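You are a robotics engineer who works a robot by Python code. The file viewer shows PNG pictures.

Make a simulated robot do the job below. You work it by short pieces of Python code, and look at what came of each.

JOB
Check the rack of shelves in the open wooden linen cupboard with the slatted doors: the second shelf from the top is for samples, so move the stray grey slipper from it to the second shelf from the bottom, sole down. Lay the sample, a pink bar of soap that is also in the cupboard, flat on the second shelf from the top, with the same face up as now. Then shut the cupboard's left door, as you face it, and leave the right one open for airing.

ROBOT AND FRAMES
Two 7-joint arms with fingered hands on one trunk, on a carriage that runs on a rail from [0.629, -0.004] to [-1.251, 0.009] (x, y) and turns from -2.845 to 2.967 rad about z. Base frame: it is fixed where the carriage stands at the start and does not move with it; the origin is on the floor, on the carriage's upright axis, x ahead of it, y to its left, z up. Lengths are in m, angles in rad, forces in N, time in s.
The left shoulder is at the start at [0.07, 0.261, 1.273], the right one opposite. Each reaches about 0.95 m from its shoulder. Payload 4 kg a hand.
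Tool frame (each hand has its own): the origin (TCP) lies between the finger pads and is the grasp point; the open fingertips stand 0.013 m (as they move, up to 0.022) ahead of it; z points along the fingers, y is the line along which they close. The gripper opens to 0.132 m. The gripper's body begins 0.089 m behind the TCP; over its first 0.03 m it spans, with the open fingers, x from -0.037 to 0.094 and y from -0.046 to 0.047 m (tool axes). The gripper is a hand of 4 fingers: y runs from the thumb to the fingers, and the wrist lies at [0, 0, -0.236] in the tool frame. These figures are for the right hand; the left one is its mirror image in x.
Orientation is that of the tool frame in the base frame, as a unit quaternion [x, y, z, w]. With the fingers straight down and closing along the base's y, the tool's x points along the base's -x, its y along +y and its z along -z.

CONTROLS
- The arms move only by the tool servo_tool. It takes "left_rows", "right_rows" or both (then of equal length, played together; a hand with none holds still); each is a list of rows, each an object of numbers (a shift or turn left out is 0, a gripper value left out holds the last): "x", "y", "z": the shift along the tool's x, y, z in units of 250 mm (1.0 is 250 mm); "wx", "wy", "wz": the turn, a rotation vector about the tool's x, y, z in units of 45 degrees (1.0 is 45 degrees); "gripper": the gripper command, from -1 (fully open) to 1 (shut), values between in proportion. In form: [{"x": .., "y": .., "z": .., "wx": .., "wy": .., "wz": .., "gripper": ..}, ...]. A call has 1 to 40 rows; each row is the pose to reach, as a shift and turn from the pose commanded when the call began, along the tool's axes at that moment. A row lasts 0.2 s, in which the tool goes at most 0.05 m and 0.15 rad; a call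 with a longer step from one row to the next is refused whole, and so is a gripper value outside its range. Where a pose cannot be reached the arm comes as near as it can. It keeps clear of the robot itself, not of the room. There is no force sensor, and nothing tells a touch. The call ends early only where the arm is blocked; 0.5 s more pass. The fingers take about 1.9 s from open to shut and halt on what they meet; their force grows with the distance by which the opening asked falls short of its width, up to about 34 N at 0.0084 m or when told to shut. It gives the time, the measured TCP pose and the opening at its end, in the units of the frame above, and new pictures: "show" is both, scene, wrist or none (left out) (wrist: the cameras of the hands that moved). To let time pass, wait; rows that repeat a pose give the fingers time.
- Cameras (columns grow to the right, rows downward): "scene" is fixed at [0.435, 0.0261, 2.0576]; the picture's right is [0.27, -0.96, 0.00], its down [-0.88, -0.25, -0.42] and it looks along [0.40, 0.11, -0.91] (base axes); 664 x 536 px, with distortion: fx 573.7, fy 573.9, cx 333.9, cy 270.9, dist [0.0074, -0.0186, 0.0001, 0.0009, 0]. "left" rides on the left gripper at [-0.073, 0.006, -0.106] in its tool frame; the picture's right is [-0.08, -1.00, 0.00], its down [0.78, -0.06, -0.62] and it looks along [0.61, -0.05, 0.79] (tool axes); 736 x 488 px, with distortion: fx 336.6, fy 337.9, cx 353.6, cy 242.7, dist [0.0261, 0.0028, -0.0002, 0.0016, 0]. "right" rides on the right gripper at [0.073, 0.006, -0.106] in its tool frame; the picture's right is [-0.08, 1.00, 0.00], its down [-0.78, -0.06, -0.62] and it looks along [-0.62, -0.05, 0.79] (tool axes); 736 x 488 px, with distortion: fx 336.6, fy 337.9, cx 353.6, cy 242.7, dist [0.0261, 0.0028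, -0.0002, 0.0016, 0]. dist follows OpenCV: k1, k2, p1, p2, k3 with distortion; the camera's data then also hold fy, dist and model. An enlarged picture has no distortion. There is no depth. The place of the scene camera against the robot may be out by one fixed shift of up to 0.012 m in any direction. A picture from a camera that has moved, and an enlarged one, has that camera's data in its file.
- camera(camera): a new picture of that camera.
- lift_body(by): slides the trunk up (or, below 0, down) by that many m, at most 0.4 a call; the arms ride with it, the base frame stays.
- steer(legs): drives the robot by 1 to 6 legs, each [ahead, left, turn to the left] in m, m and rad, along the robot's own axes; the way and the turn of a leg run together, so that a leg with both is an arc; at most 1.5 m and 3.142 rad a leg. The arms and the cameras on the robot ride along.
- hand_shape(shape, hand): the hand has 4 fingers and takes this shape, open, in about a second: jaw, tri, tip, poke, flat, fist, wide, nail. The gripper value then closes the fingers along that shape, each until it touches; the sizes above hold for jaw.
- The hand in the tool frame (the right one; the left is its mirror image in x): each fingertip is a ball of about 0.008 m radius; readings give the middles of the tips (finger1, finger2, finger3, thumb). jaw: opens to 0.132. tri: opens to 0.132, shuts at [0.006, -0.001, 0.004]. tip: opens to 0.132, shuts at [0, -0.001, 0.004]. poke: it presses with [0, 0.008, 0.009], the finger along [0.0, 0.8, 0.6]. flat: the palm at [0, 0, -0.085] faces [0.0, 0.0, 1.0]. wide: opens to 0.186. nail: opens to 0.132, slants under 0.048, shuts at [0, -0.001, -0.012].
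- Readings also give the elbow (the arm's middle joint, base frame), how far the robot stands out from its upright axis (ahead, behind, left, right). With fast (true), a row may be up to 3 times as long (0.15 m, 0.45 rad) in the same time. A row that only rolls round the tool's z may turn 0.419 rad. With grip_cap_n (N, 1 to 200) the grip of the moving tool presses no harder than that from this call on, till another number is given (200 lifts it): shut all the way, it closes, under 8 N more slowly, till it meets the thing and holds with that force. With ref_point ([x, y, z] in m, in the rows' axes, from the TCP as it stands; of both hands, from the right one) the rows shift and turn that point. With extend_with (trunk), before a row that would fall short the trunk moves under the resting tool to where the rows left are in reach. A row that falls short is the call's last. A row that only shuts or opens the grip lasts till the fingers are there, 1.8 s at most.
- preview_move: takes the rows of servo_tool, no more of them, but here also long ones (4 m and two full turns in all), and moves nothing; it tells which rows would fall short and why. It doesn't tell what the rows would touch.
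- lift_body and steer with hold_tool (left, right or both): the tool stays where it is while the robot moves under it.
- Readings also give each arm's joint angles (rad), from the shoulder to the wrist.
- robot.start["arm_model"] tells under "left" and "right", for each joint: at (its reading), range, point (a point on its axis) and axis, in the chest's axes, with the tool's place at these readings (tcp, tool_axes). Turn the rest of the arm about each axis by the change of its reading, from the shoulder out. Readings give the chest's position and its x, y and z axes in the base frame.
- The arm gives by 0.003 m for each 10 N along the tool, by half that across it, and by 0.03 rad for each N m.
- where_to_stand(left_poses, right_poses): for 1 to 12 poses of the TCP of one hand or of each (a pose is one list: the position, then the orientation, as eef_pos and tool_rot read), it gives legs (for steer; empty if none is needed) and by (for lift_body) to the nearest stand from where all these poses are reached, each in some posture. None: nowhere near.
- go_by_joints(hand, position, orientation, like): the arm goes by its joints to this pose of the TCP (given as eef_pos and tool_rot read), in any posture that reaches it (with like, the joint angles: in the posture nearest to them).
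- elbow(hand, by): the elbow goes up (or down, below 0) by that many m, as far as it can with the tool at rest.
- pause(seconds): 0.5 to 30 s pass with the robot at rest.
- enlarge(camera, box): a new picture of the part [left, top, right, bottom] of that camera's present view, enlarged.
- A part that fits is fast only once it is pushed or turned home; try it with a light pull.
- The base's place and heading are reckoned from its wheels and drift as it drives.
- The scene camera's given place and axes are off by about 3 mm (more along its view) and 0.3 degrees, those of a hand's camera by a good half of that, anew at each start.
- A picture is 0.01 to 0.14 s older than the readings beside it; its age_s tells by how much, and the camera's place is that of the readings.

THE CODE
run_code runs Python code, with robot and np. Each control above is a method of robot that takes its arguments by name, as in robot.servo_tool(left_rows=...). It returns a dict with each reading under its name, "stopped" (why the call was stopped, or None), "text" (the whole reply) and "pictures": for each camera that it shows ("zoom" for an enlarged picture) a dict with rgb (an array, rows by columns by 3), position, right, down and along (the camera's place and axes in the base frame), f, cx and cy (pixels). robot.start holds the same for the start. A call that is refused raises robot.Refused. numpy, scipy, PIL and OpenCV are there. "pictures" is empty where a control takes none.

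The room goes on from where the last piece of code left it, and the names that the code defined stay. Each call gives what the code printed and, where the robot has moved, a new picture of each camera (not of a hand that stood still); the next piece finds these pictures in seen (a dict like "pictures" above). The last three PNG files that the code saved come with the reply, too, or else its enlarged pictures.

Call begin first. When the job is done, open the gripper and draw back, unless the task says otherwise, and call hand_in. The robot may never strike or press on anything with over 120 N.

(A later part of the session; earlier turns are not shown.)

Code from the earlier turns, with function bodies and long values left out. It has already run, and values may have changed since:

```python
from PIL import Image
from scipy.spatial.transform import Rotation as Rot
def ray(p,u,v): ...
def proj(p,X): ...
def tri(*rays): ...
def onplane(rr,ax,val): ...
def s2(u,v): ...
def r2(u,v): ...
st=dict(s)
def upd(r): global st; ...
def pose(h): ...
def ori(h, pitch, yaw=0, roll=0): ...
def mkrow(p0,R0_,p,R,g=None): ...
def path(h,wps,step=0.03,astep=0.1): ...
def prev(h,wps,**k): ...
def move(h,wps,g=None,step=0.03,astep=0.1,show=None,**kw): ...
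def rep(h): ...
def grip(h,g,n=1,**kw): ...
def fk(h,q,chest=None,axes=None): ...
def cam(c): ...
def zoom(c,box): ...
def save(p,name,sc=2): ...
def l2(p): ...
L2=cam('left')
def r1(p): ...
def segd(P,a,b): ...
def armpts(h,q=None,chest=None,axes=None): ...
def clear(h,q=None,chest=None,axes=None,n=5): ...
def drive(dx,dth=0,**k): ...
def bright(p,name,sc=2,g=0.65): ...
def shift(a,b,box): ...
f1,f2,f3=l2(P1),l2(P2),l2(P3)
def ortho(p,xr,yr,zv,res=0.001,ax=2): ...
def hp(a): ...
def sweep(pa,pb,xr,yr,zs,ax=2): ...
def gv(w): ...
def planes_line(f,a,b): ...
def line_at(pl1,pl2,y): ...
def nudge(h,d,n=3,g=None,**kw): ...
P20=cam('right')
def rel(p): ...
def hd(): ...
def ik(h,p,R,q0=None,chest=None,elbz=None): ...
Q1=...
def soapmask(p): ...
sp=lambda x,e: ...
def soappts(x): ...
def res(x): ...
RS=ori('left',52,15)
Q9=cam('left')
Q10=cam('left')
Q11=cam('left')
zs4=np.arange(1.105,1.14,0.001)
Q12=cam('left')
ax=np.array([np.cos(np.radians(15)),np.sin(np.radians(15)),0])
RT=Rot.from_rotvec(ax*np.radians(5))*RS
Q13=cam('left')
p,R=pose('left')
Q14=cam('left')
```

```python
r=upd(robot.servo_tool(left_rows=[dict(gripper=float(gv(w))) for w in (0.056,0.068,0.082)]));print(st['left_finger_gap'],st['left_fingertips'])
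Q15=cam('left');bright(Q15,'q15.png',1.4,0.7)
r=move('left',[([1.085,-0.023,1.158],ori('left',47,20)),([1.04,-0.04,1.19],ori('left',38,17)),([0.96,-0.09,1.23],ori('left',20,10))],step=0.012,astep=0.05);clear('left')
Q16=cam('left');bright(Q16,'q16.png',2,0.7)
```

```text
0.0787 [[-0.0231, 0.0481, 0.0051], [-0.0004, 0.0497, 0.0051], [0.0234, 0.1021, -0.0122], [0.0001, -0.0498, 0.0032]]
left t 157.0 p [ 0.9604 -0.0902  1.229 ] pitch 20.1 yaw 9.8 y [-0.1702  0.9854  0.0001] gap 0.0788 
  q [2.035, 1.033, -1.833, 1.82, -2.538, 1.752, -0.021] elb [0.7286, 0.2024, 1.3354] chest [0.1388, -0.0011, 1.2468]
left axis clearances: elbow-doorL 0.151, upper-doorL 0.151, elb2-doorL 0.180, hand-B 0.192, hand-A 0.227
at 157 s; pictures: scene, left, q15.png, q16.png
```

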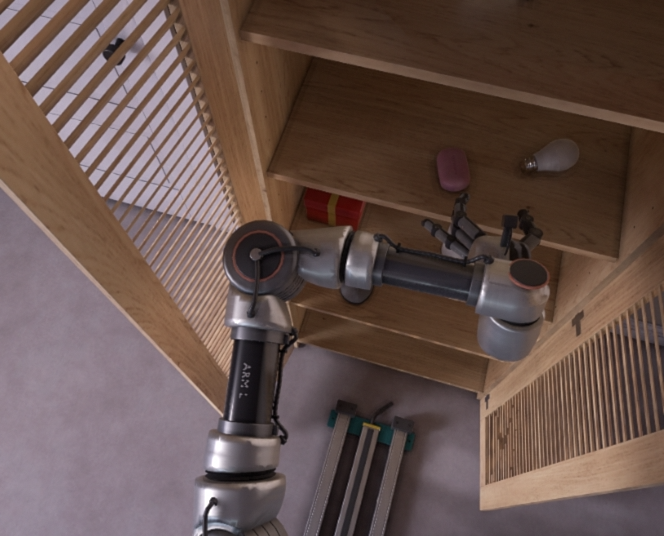

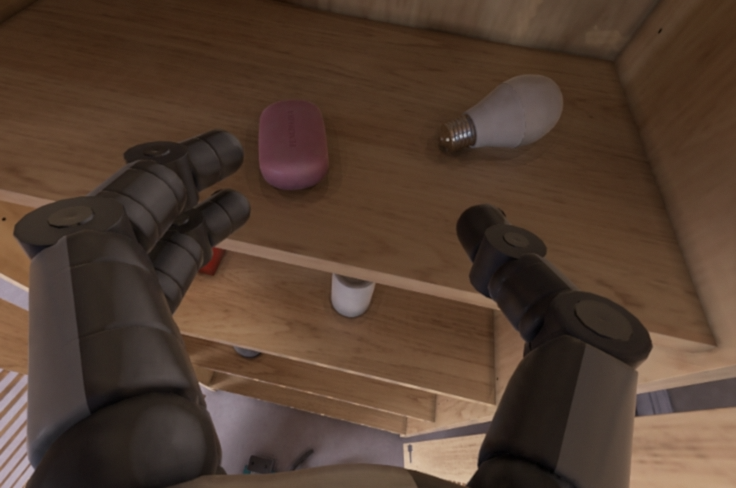

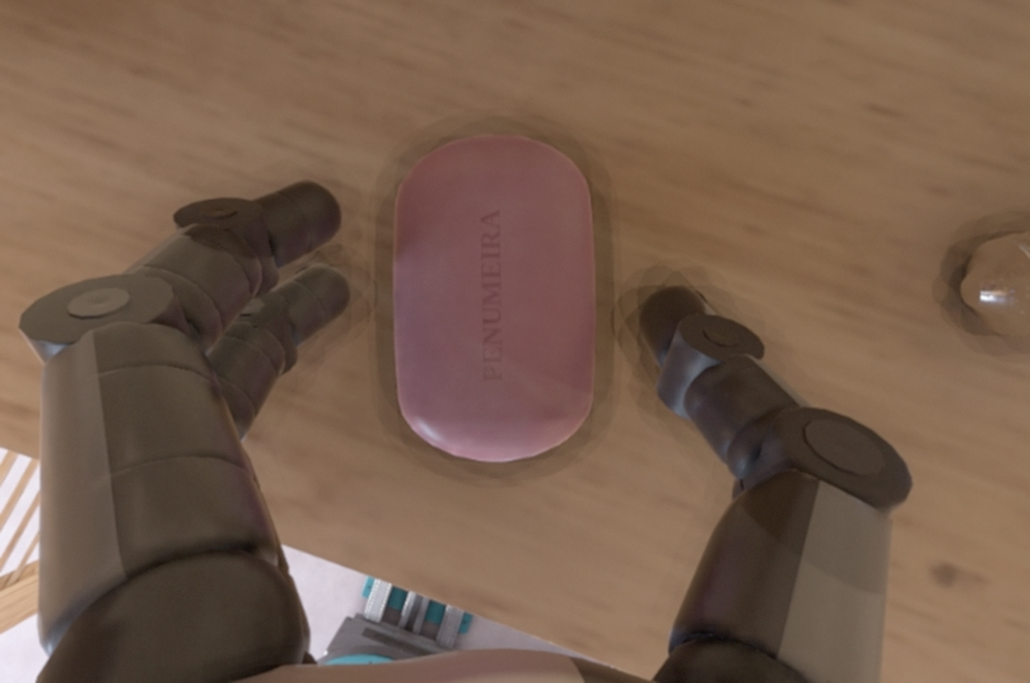

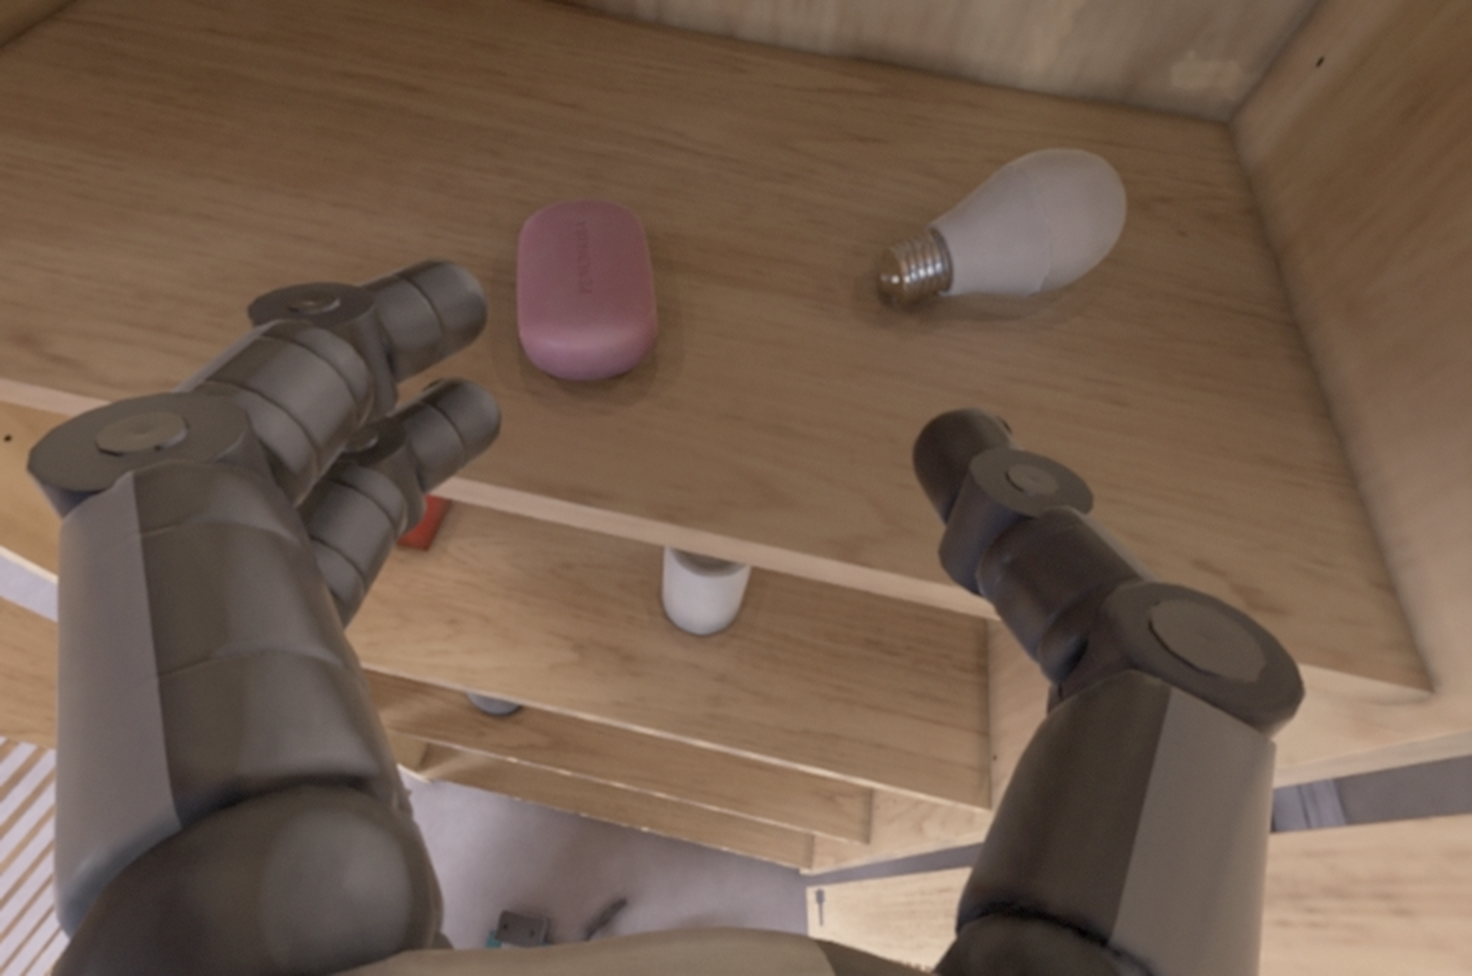

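```python
r=drive(-0.15);clear('left')
r=move('left',[(rel([0.55,0.22,-0.07]),ori('left',30,hd()+35))]);clear('left')
r=drive(0,np.radians(20));r=drive(-0.10);clear('left');clear('right')
r=drive(0,np.radians(25));clear('left');clear('right');rep('left');rep('right')
upd(robot.hand_shape(shape='jaw',hand='left'))
r=prev('left',[([0.46,0.45,1.17],ori('left',15,15)),([0.52,0.62,1.2],ori('left',-5,-10))])
```

```text
base [-0.0134, -0.0003, -0.794] [-0.0111, -0.0014, 1.2471]
{}
left axis clearances: elbow-doorL 0.175, upper-doorL 0.175, elb2-doorL 0.201, hand-doorR 0.261, wr-doorR 0.261
left t 162.0 p [ 0.5292 -0.2408  1.1762] pitch 29.9 yaw -10.8 y [ 0.1857  0.9826 -0.0029] gap 0.0788 
  q [2.213, 0.45, -1.99, 2.103, -2.009, 1.773, 0.562] elb [0.5218, 0.0222, 1.4445] chest [-0.0114, -0.001, 1.2459]
left axis clearances: hand-doorR 0.235, fore-doorR 0.299, wr-doorR 0.302, elb2-doorR 0.340, elbow-doorL 0.361
base [-0.0085, -0.0031, -0.449] [-0.0112, -0.0009, 1.2459]
{}
base [-0.1104, -0.002, -0.445] [-0.1095, 0.0012, 1.2456]
{}
left axis clearances: elbow-doorL 0.302, upper-doorL 0.302, elb2-doorL 0.315, fore-doorL 0.394, hand-doorR 0.399
right axis clearances: hand-doorR 0.512, fore-doorR 0.517, wr-doorR 0.517, elb2-doorR 0.725, upper-doorR 0.782
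base [-0.1072, 0.0002, -0.017] [-0.1107, 0.0013, 1.2463]
{}
left axis clearances: hand-doorL 0.352, elb2-doorL 0.359, fore-doorL 0.359, elbow-doorL 0.383, upper-doorL 0.401
right axis clearances: fore-doorR 0.339, wr-doorR 0.339, hand-doorR 0.349, elb2-doorR 0.470, elbow-doorR 0.569
left t 167.5 p [0.4457 0.2104 1.176 ] pitch 30.1 yaw 33.8 y [-0.5587  0.8294 -0.0044] gap 0.0788 
  q [2.211, 0.452, -1.991, 2.101, -2.011, 1.772, 0.56] elb [0.2539, 0.3937, 1.4427] chest [-0.1107, 0.0013, 1.2463]
right t 167.5 p [ 0.3041 -0.3269  1.1245] pitch 70.0 yaw -15.8 y [-0.2718 -0.9624  0.0004] gap 0.1269 
  q [2.145, 1.225, -1.815, 2.279, -1.567, 1.58, -0.283] elb [0.0815, -0.6033, 1.3225] chest [-0.1107, 0.0013, 1.2463]
every row is in reach
left fingertips at the last pose, as now bent (base frame): [[0.535, 0.691, 1.223], [0.537, 0.691, 1.2], [0.539, 0.691, 1.177], [0.51, 0.546, 1.2]]
at 168 s; pictures: scene, right, left
```

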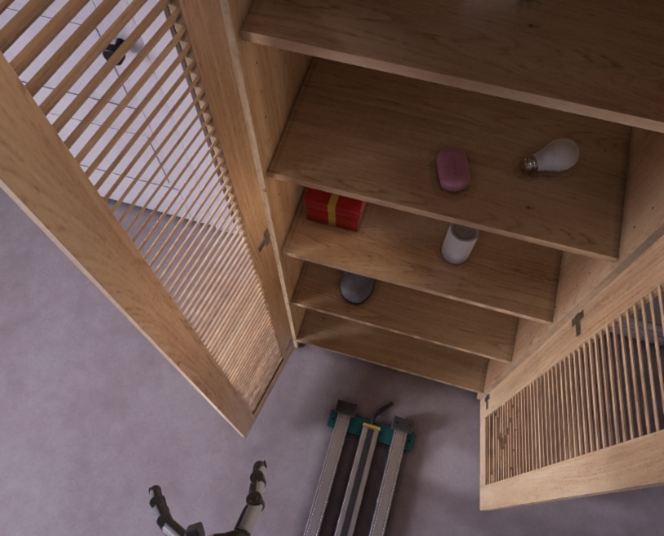

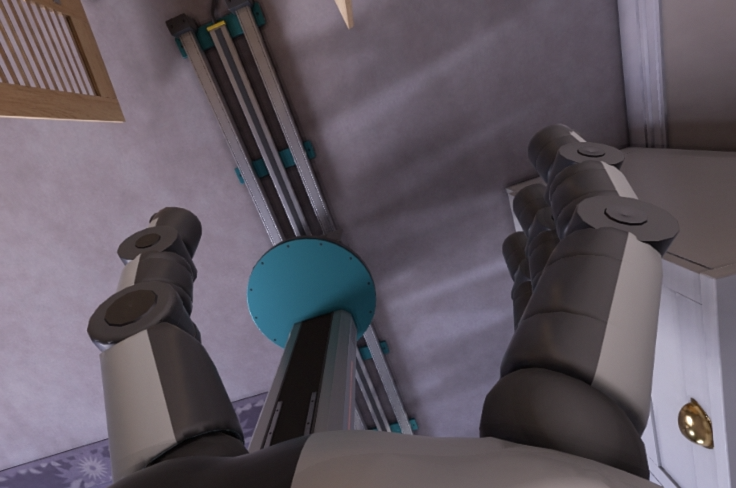

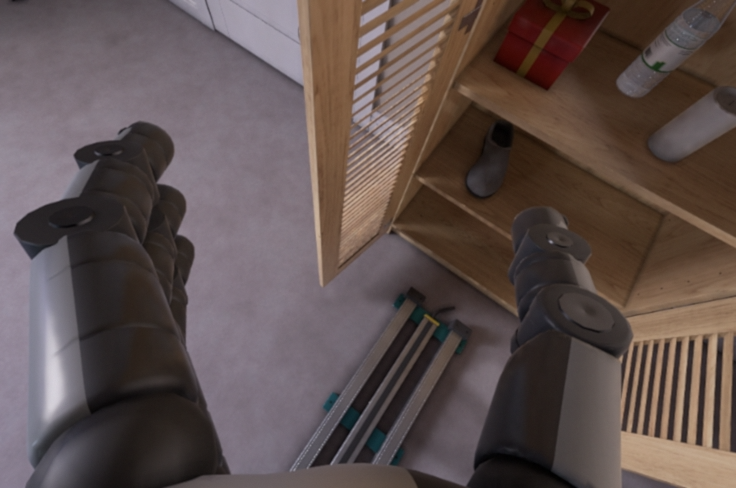

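```python
D0=seen['left']
r=move('left',[([0.46,0.45,1.17],ori('left',15,15)),([0.50,0.62,1.2],ori('left',-10,-15))]);clear('left')
D1=cam('left');bright(D1,'d1.png',2,0.85)
```

```text
left t 172.0 p [0.5003 0.6207 1.2009] pitch -10.0 yaw -15.1 y [0.2601 0.9656 0.0018] gap 0.1315 
  q [1.707, 1.696, -1.791, 1.524, -2.588, -0.49, -0.548] elb [-0.0452, 0.6341, 1.2395] chest [-0.1102, 0.0003, 1.2498]
left axis clearances: hand-doorL 0.338, wr-doorL 0.457, fore-doorL 0.480, elb2-doorL 0.647, hand-sideL 0.655
at 172 s; pictures: scene, left, d1.png
```

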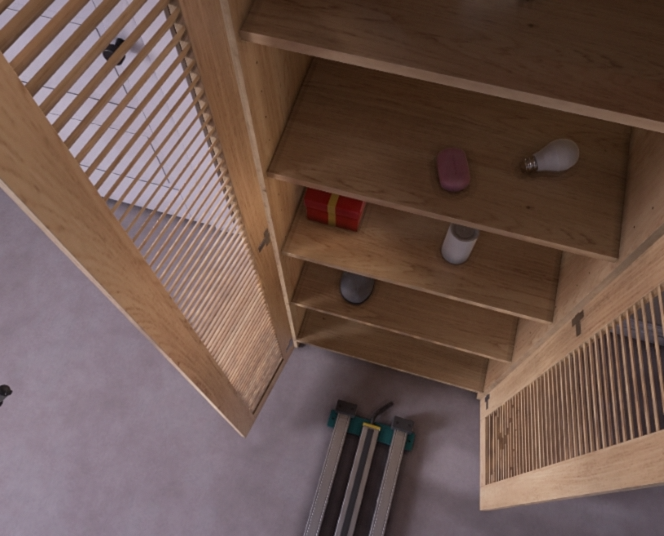

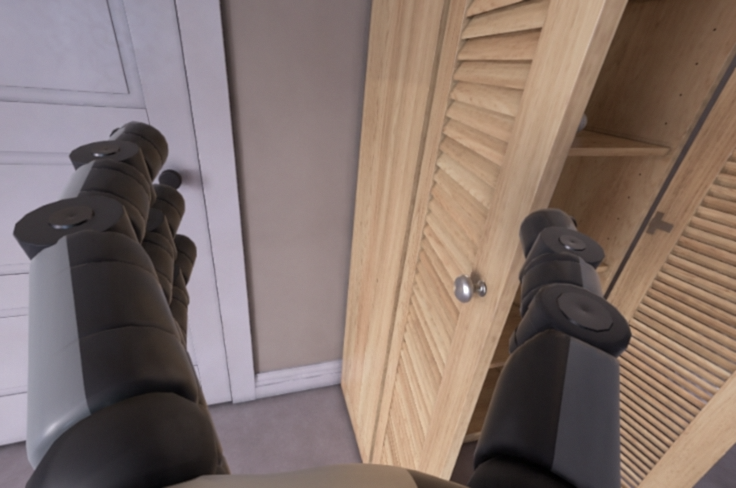

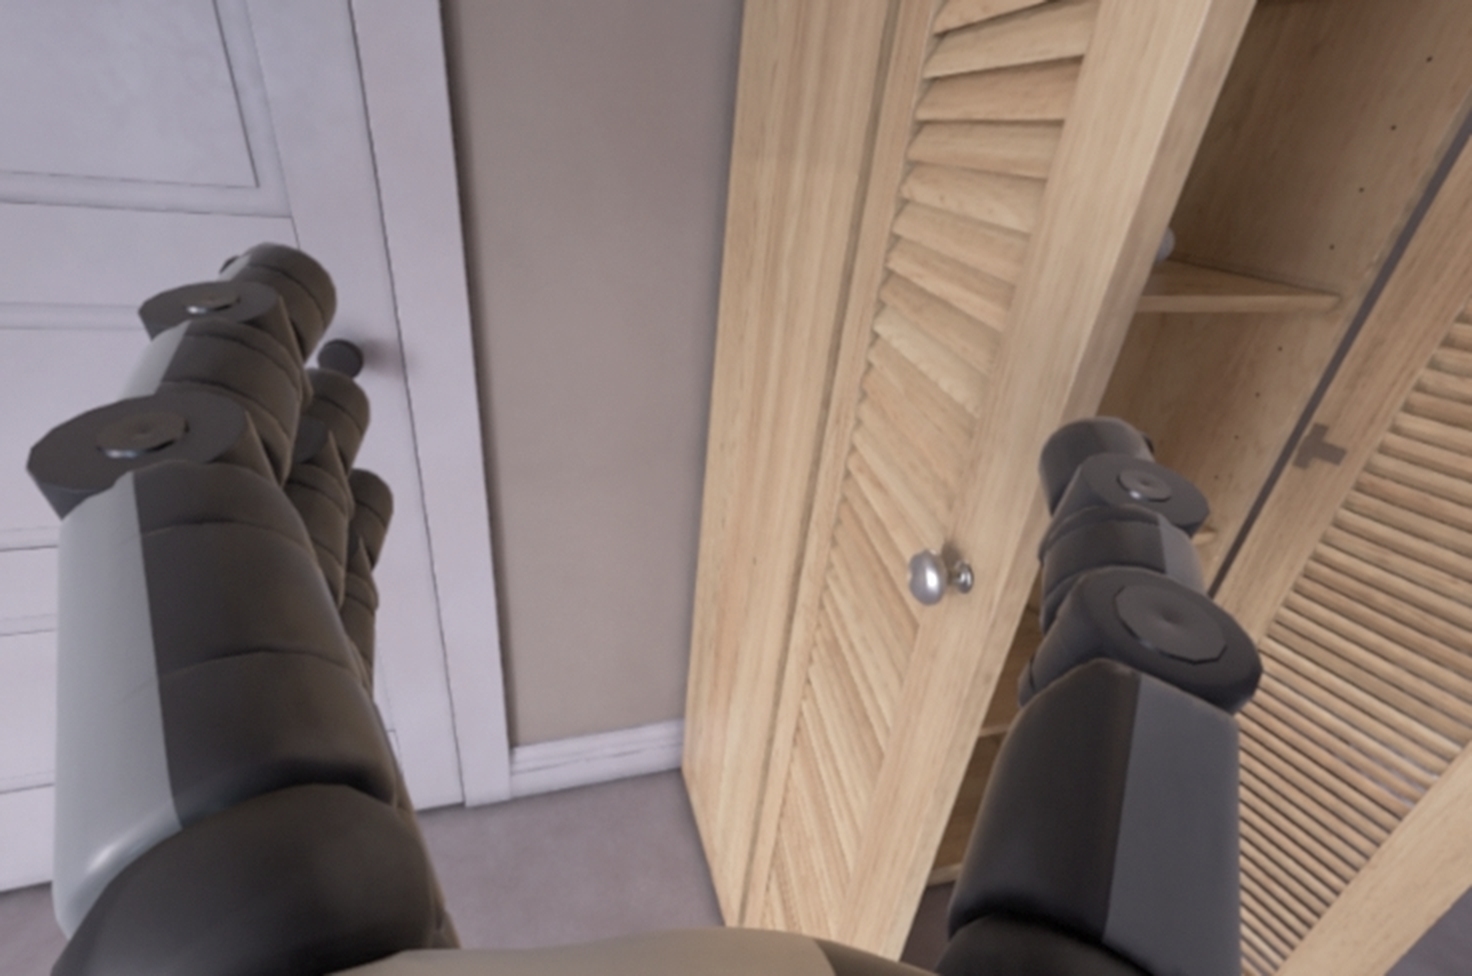

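```python
r=prev('left',[([0.63,0.66,1.18],ori('left',-10,-35))])
if 'every row' in r['text']:
    r=move('left',[([0.63,0.66,1.18],ori('left',-10,-35))]);clear('left')
D2=cam('left');bright(D2,'d2.png',2,1.0);bright(D0,'d0.png',2,0.9)
```

```text
left hand would fall short: row 5 (row 5: joint 5 at its end (1 is at the shoulder); short by 0.01 m and 0.017 rad; the last pose is in reach with the trunk moved by -0.05 m; with extend_with the robot looks for a place from which the rows are in reach)
left fingertips at the last pose, as now bent (base frame): [[0.672, 0.719, 1.202], [0.675, 0.717, 1.179], [0.679, 0.715, 1.157], [0.588, 0.595, 1.179]]
at 172 s; pictures: scene, d2.png, d0.png
```

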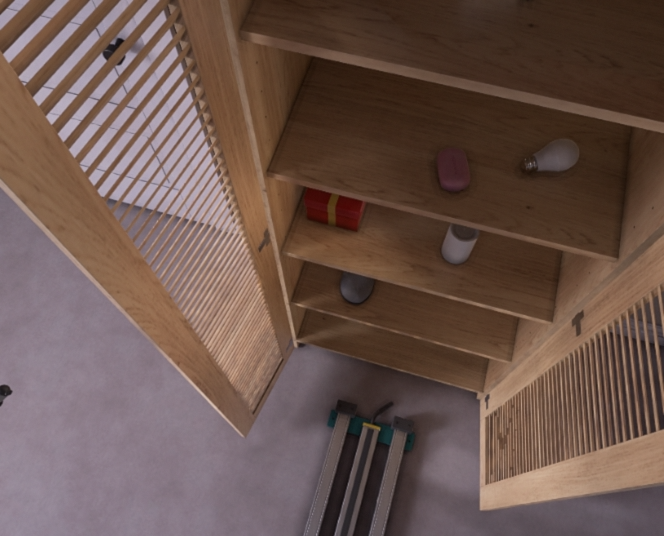

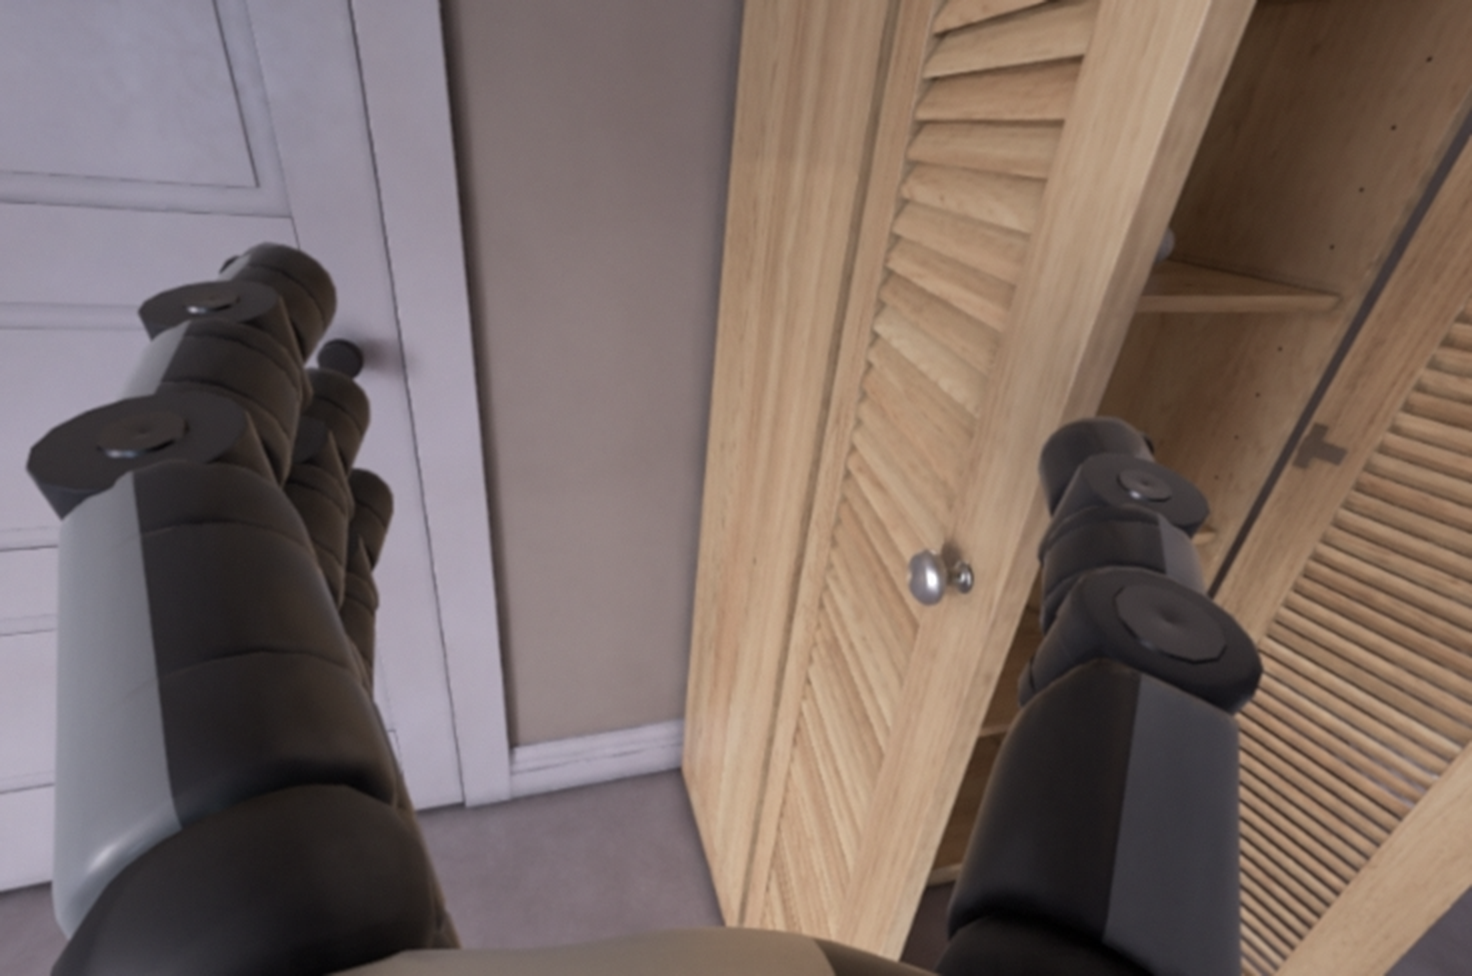

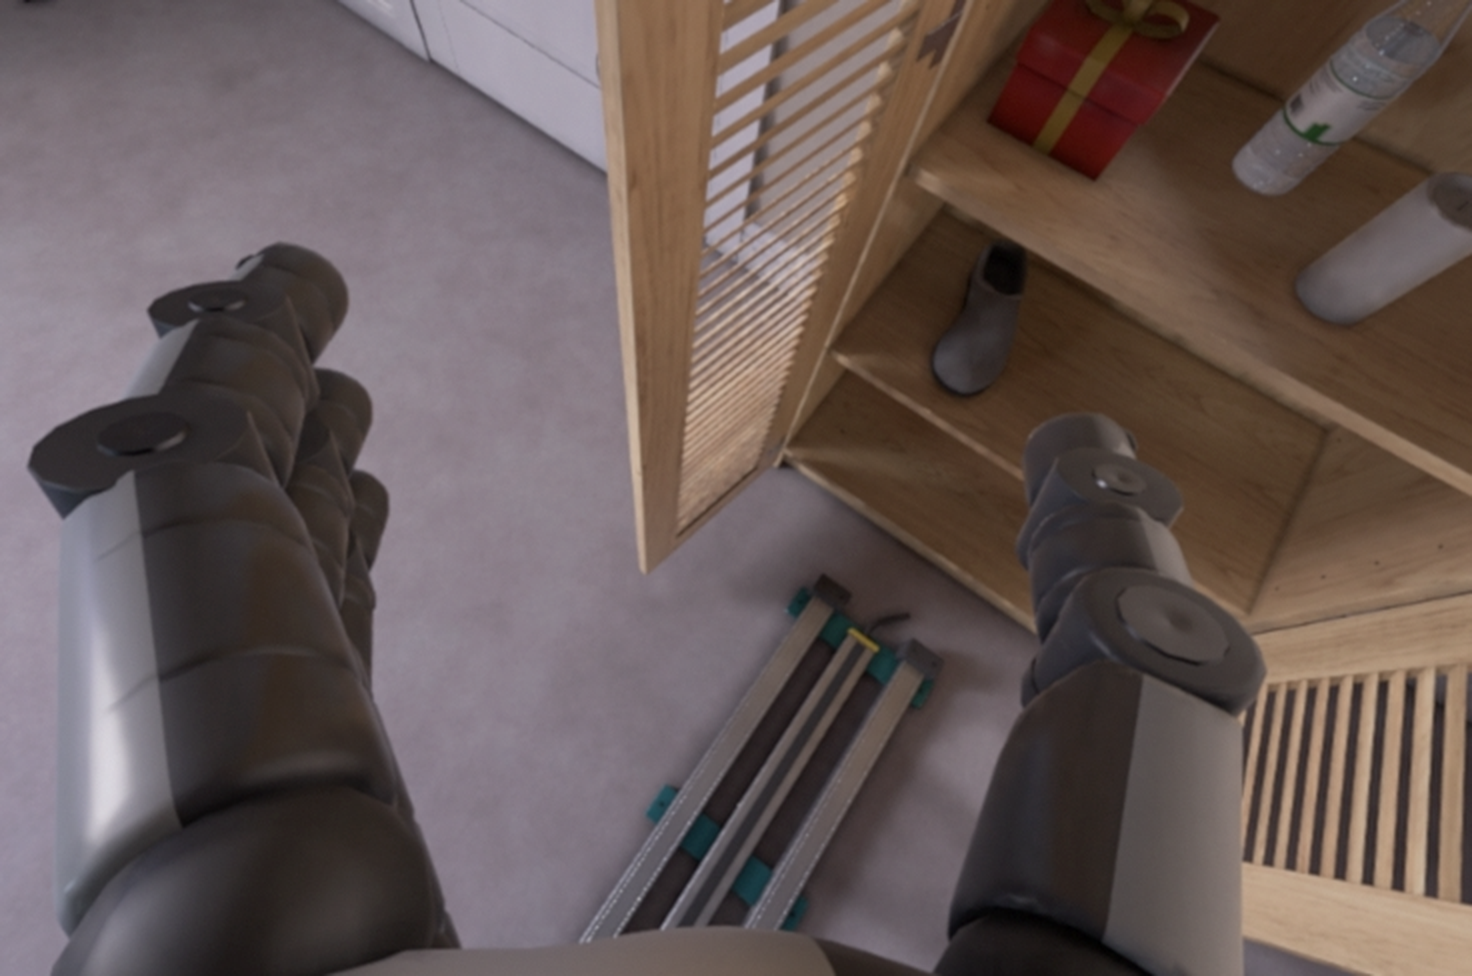

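```python
def vline(*obs):
    A=[];b=[]
    for o,r_ in obs:
        n=np.array([-r_[1],r_[0]]);n/=np.linalg.norm(n);A.append(n);b.append(n@o[:2])
    x,res_,_,_=np.linalg.lstsq(np.array(A),np.array(b),rcond=None);return x,np.abs(np.array(A)@x-b).max()
d0,d1=l2(D0),l2(D1)
print('free outer',vline(d0(597,0),d0(609,200),d0(620,350),d1(1222,0),d1(1130,230),d1(1060,410)))
print('free inner',vline(d0(617,0),d0(630,220),d1(1256,0),d1(1120,350),d1(905,950)))
print('stile in',vline(d0(722,0),d0(700,250),d1(1098,0),d1(1010,310)))
print('hinge outer on y=0.345',[onplane(d1(*a),1,0.345) for a in [(895,0),(830,400),(745,925)]])
print('side back edge',[onplane(d1(*a),1,0.345) for a in [(744,0),(683,765)]])
print('knob',onplane(d1(962,577),1,0.405))
print('B r corner',onplane(d1(1337,297),2,1.12))
print('hinge L plate',tri(d0(940,35),s2(528,480)))
zz=zoom('left',[380,0,640,170]);save(zz,'z.png',1.5)
print('top panel',onplane(ray(L2,216,122),1,0.326),onplane(ray(L2,656,151),1,-0.345))
print('side front edge (inner) from P1,P20 at y=0.3195',onplane(f1(100,515),1,0.3195),onplane(l2(P20)(100,625),1,0.3195), 'shelf front',onplane(l2(P20)(420,683),2,0.437))
print('right side front edge Q1 at y=-0.339',onplane(l2(Q1)(1300,470),1,-0.339),onplane(l2(Q1)(1450,410),1,-0.339),'outer',onplane(l2(Q1)(1300,500),1,-0.357))
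```

```text
free outer (array([0.6286, 0.4025]), np.float64(0.0022792800997433194))
free inner (array([0.6264, 0.3853]), np.float64(0.001628576107850721))
stile in (array([0.7076, 0.3836]), np.float64(0.0008527991619688979))
hinge outer on y=0.345 [array([0.9759, 0.345 , 1.3469]), array([0.9675, 0.345 , 1.019 ]), array([0.958 , 0.345 , 0.1316])]
side back edge [array([1.3648, 0.345 , 1.3886]), array([1.3475, 0.345 , 0.0368])]
knob [0.6579 0.405  1.0286]
B r corner [ 0.9875 -0.3108  1.12  ]
hinge L plate (array([0.964 , 0.3352, 0.9251]), np.float64(0.0014760073969554911))
top panel [0.9954 0.326  1.7971] [ 0.9948 -0.345   1.8003]
side front edge (inner) from P1,P20 at y=0.3195 [0.9889 0.3195 1.1977] [0.9886 0.3195 0.4971] shelf front [1.0031 0.2583 0.437 ]
right side front edge Q1 at y=-0.339 [ 0.9862 -0.339   0.852 ] [ 0.9851 -0.339   0.8886] outer [ 0.986 -0.357  0.832]
at 172 s; pictures: z.png
```

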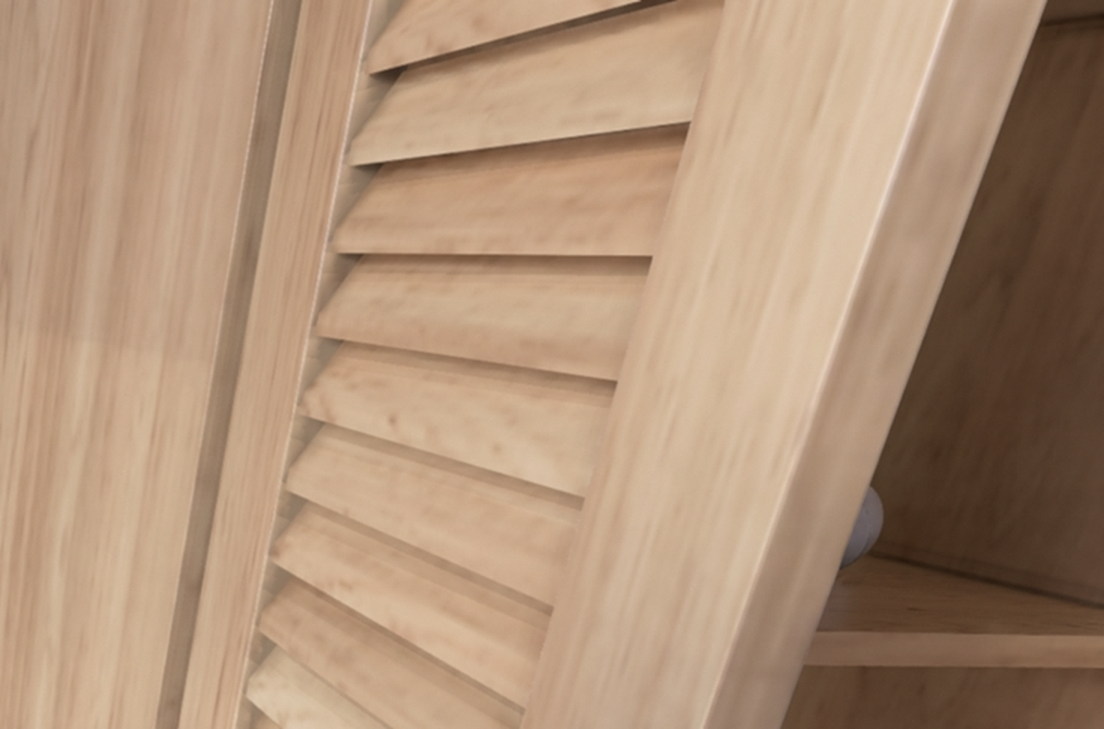

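```python
r=move('left',[([0.46,0.58,1.18],ori('left',10,25)),([0.45,0.60,1.15],ori('left',50,10))],g=1,grip_cap_n=10);clear('left')
r=drive(0.12,-np.radians(19),hold_tool='left');rep('left');rep('right');clear('left');clear('right')
HG=np.array([0.968,0.343])
def doorpose(th,r_=0.305,off=0.018,z=1.17,pit=28):
    t=np.radians(th);c=HG+r_*np.array([-np.sin(t),-np.cos(t)])+off*np.array([-np.cos(t),np.sin(t)])
    return np.array([c[0],c[1],z]),ori('left',pit,np.interp(th,[0,30,60,100],[0,-18,-38,-60]))
W=[([0.55,0.58,1.16],ori('left',40,-35)),doorpose(100,0.30,0.09)]+[doorpose(t) for t in range(100,-1,-10)]
r=prev('left',W[:2]);r=prev('left',W)
print(st['left_fingertips'])
```

```text
left t 175.7 p [0.4487 0.599  1.1504] pitch 49.8 yaw 9.8 y [-0.1764  0.9843 -0.0051] gap 0.0428 
  q [2.361, 1.632, -2.066, 1.696, -1.759, 1.19, -1.292] elb [-0.0158, 0.6331, 1.2465] chest [-0.11, 0.0001, 1.2536]
left axis clearances: hand-doorL 0.314, wr-doorL 0.379, fore-doorL 0.410, elb2-doorL 0.605, hand-sideL 0.648
base [0.0038, 0.0003, -0.345] [0.0075, 0.0009, 1.2499]
{}
left t 181.5 p [0.4456 0.6014 1.1497] pitch 50.1 yaw 9.8 y [-0.1764  0.9843 -0.0047] gap 0.0001 
  q [2.334, 2.393, -1.353, 1.977, -1.836, 1.751, -1.649] elb [0.0767, 0.5446, 1.0809] chest [0.0075, 0.0009, 1.2499]
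right t 181.5 p [ 0.2929 -0.4438  1.1259] pitch 70.0 yaw -34.8 y [-0.5698 -0.8218  0.0002] gap 0.1269 
  q [2.135, 1.229, -1.813, 2.283, -1.576, 1.574, -0.279] elb [-0.0045, -0.6357, 1.328] chest [0.0075, 0.0009, 1.2499]
left axis clearances: hand-doorL 0.318, wr-doorL 0.383, fore-doorL 0.429, upper-doorL 0.504, elb2-doorL 0.530
right axis clearances: hand-doorR 0.348, fore-doorR 0.352, wr-doorR 0.352, elb2-doorR 0.555, upper-doorR 0.633
every row is in reach
left fingertips at the last pose, as now bent (base frame): [[0.694, 0.471, 1.189], [0.696, 0.481, 1.167], [0.682, 0.489, 1.148], [0.684, 0.479, 1.169]]
every row is in reach
left fingertips at the last pose, as now bent (base frame): [[0.962, 0.036, 1.189], [0.954, 0.043, 1.168], [0.941, 0.035, 1.149], [0.951, 0.031, 1.169]]
[[-0.0223, -0.0005, 0.0025], [-0.0001, 0.0061, 0.0065], [0.0233, -0.0025, 0.0033], [0.0007, -0.006, 0.0021]]
at 182 s; pictures: scene, right, left
```

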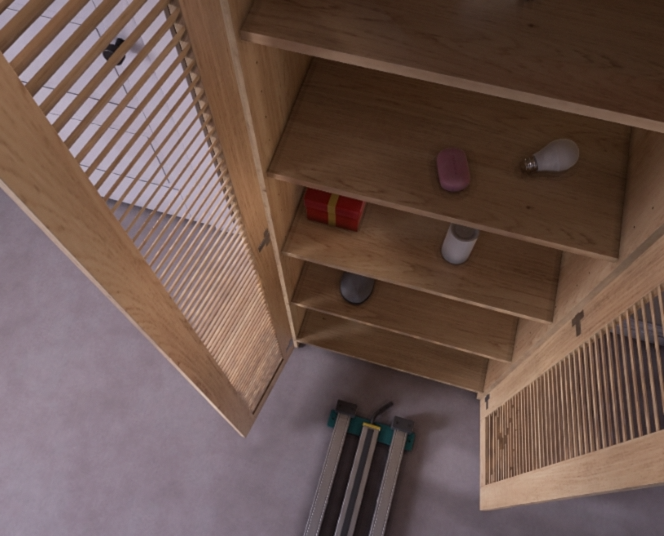

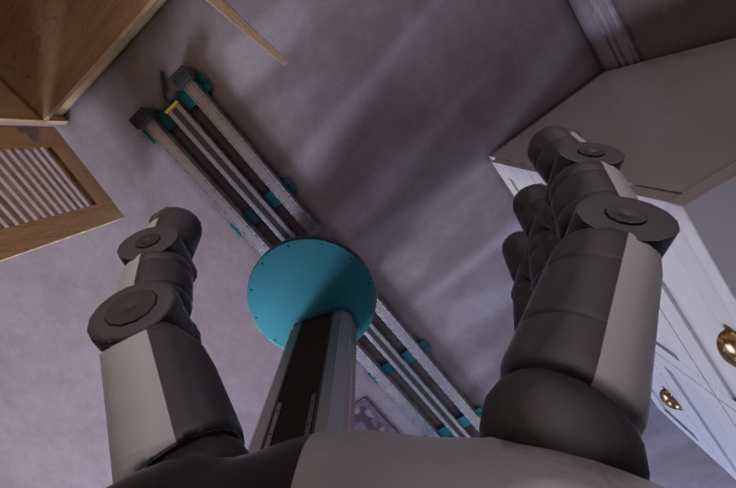

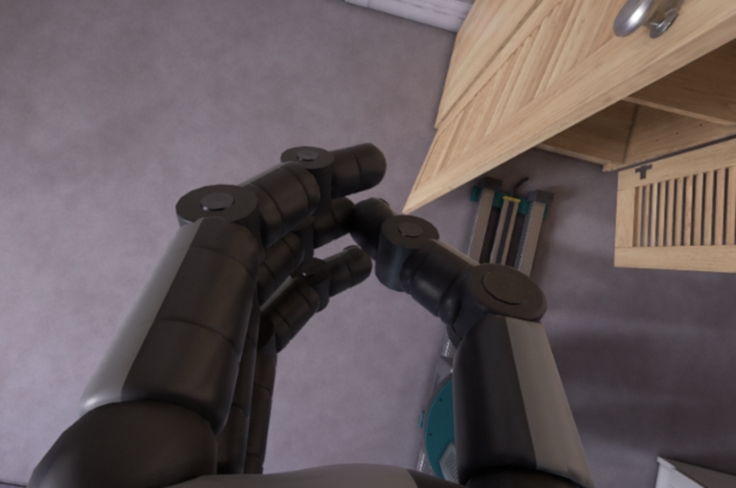

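```python
r=move('left',W[:2],step=0.02,astep=0.08);clear('left')
D3=cam('left');bright(D3,'d3.png',2,1.0)
t=np.radians(100)
for r_ in (0.28,0.31,0.345):
    c=HG+r_*np.array([-np.sin(t),-np.cos(t)]);print(r_,(proj(D3,[[c[0],c[1],1.2],[c[0],c[1],1.025]])*2).round())
```

```text
left t 186.1 p [0.6873 0.4832 1.1693] pitch 28.1 yaw -60.1 y [0.8673 0.4979 0.0013] gap 0.0001 
  q [2.557, 1.78, -2.316, 1.084, -0.784, 1.428, -2.929] elb [0.2732, 0.5748, 1.1946] chest [0.0069, -0.0002, 1.2511]
left axis clearances: hand-doorL 0.164, wr-doorL 0.273, fore-doorL 0.304, elb2-doorL 0.357, elbow-doorL 0.402
0.28 [[941.  19.]
 [786. 435.]]
0.31 [[1071.   94.]
 [ 840.  478.]]
0.345 [[1245.  192.]
 [ 907.  531.]]
at 186 s; pictures: scene, left, d3.png
```

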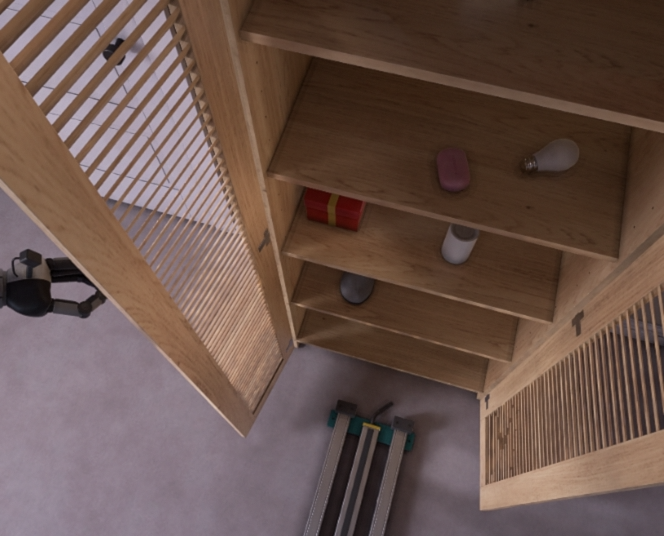

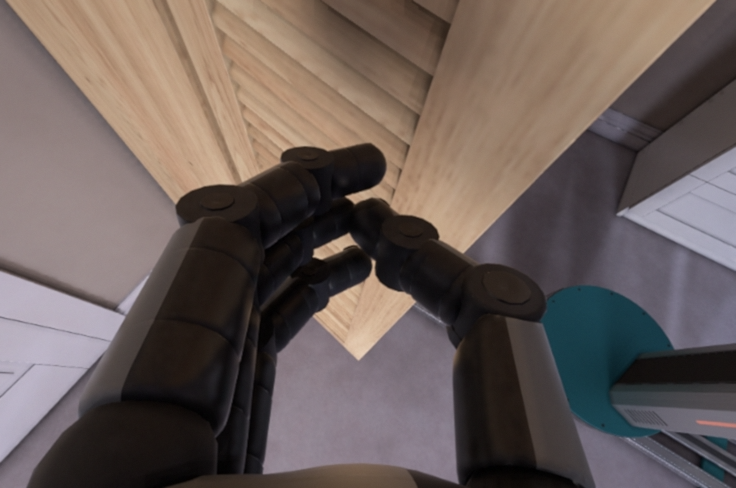

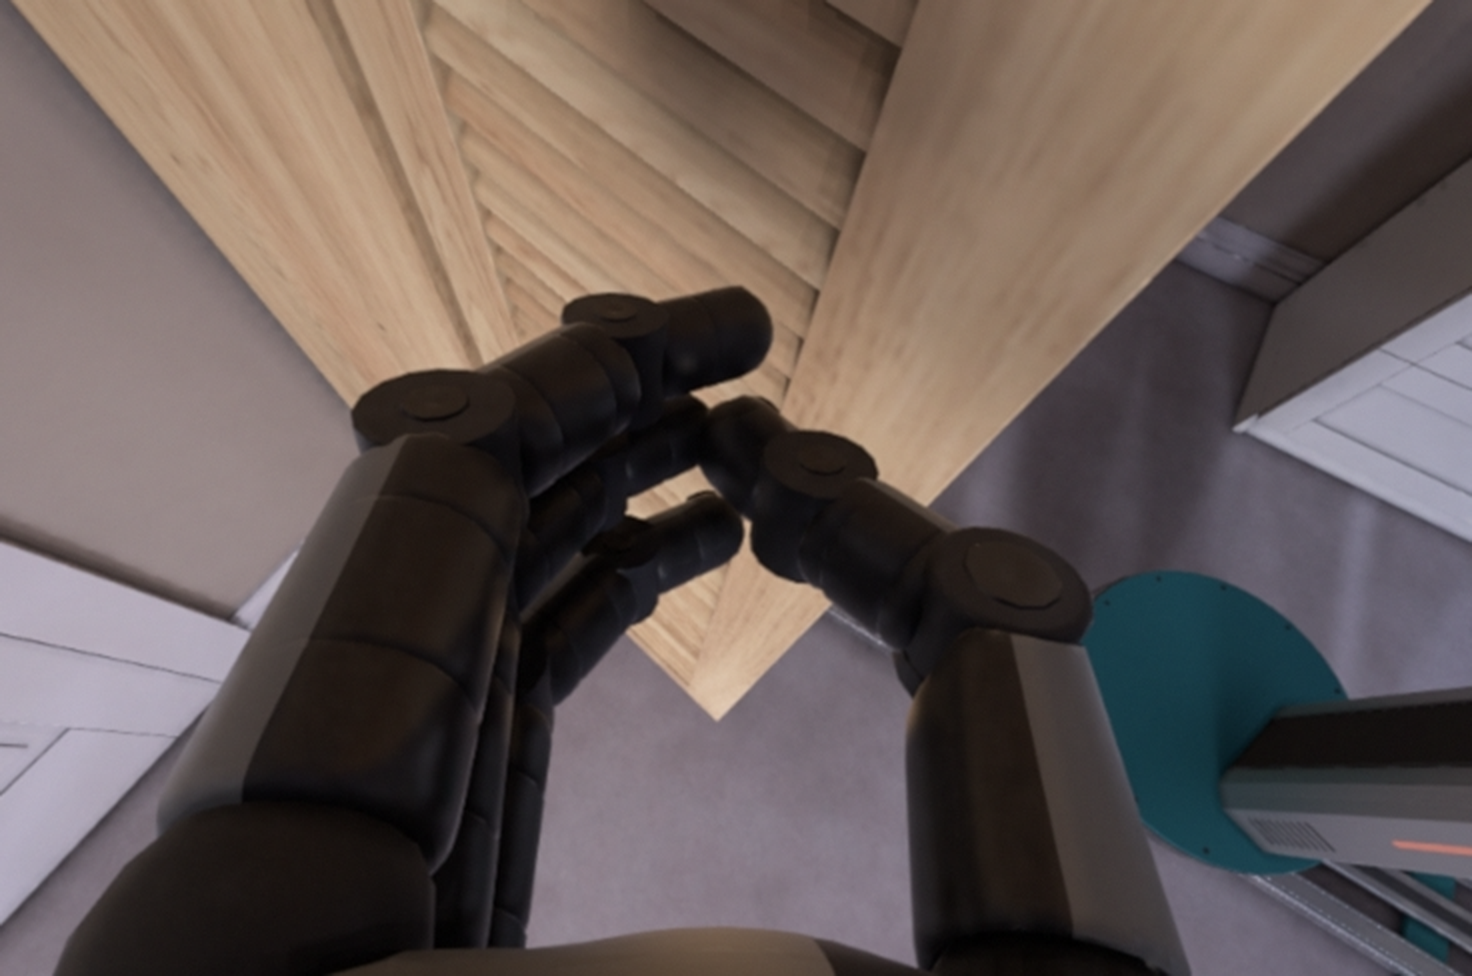

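```python
def doorang(p,uv):
    # bottom free corner in the scene picture -> angle
    X=onplane(ray(p,*uv),2,0.06);d=X[:2]-(HG+[0.01,0.0]);return np.degrees(np.arctan2(-d[0],-d[1])),X
r=move('left',[doorpose(100,0.303,0.035)],step=0.015)
r=move('left',[doorpose(t,0.303) for t in (100,95,90,85,80,75,70)],step=0.008)
D4=cam('left')
```

```text
left t 187.2 p [0.6758 0.4297 1.172 ] pitch 27.8 yaw -60.0 y [0.8661 0.4998 0.0003] gap 0.0001 
  q [2.515, 1.848, -2.243, 1.316, -0.852, 1.318, -2.786] elb [0.2589, 0.5739, 1.1772] chest [0.0071, -0.0006, 1.2511]
left t 193.0 p [0.6798 0.255  1.1693] pitch 28.0 yaw -43.3 y [ 0.6853  0.7283 -0.0001] gap 0.0001 
  q [2.339, 1.791, -2.169, 1.906, -1.321, 0.73, -1.955] elb [0.2611, 0.5786, 1.1971] chest [0.0079, 0.0001, 1.2485]
at 193 s; pictures: scene, left
```

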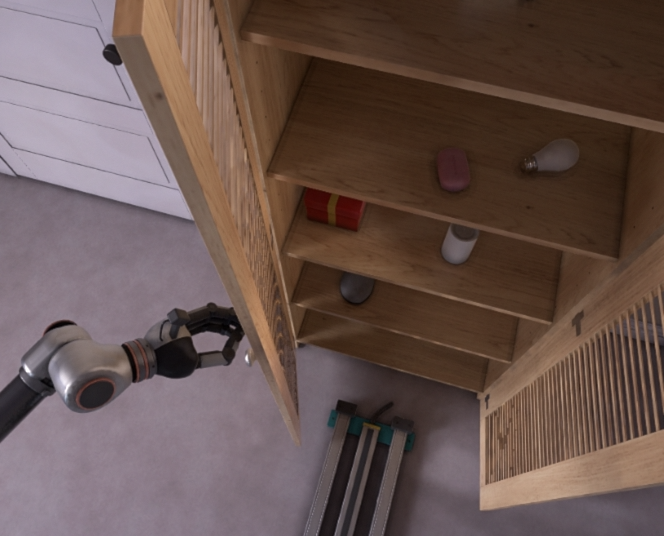

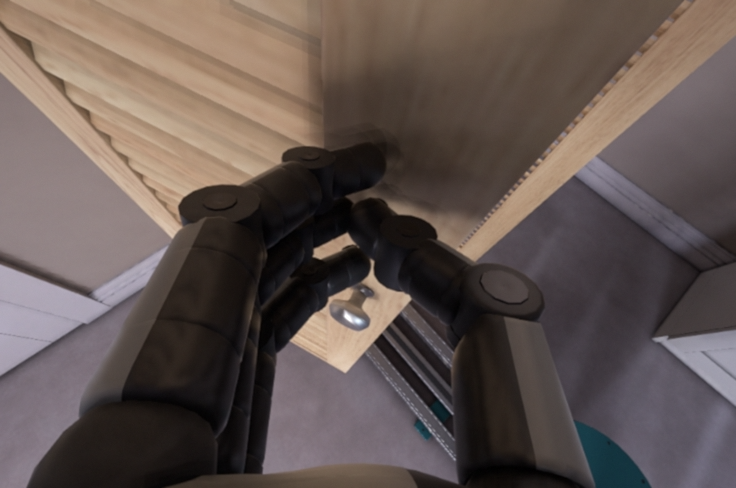

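```python
r=move('left',[doorpose(t,0.31,0.02) for t in range(65,39,-5)],step=0.01);clear('left',n=3)
D5=cam('left')
if not r.get('bad'):
    r=move('left',[doorpose(t,0.31,0.021) for t in range(35,9,-5)],step=0.008)
D6=cam('left');S6=cam('scene');save(S6,'s6.png')
```

```text
left t 197.2 p [0.7521 0.1197 1.1706] pitch 28.2 yaw -25.1 y [ 0.4217  0.9067 -0.005 ] gap 0.0001 
  q [2.162, 1.227, -2.056, 1.957, -2.171, 0.749, -0.609] elb [0.4027, 0.4981, 1.3231] chest [0.0077, 0.0006, 1.2485]
left axis clearances: fore-doorL 0.115, elb2-doorL 0.153, wr-doorL 0.169
left t 202.4 p [0.8927 0.0419 1.1694] pitch 27.9 yaw -5.9 y [0.1038 0.9946 0.0019] gap 0.0001 
  q [1.957, 0.712, -1.967, 1.405, -2.274, 0.915, -0.298] elb [0.5044, 0.3319, 1.3506] chest [0.0074, -0.0009, 1.2497]
at 203 s; pictures: scene, left, s6.png
```

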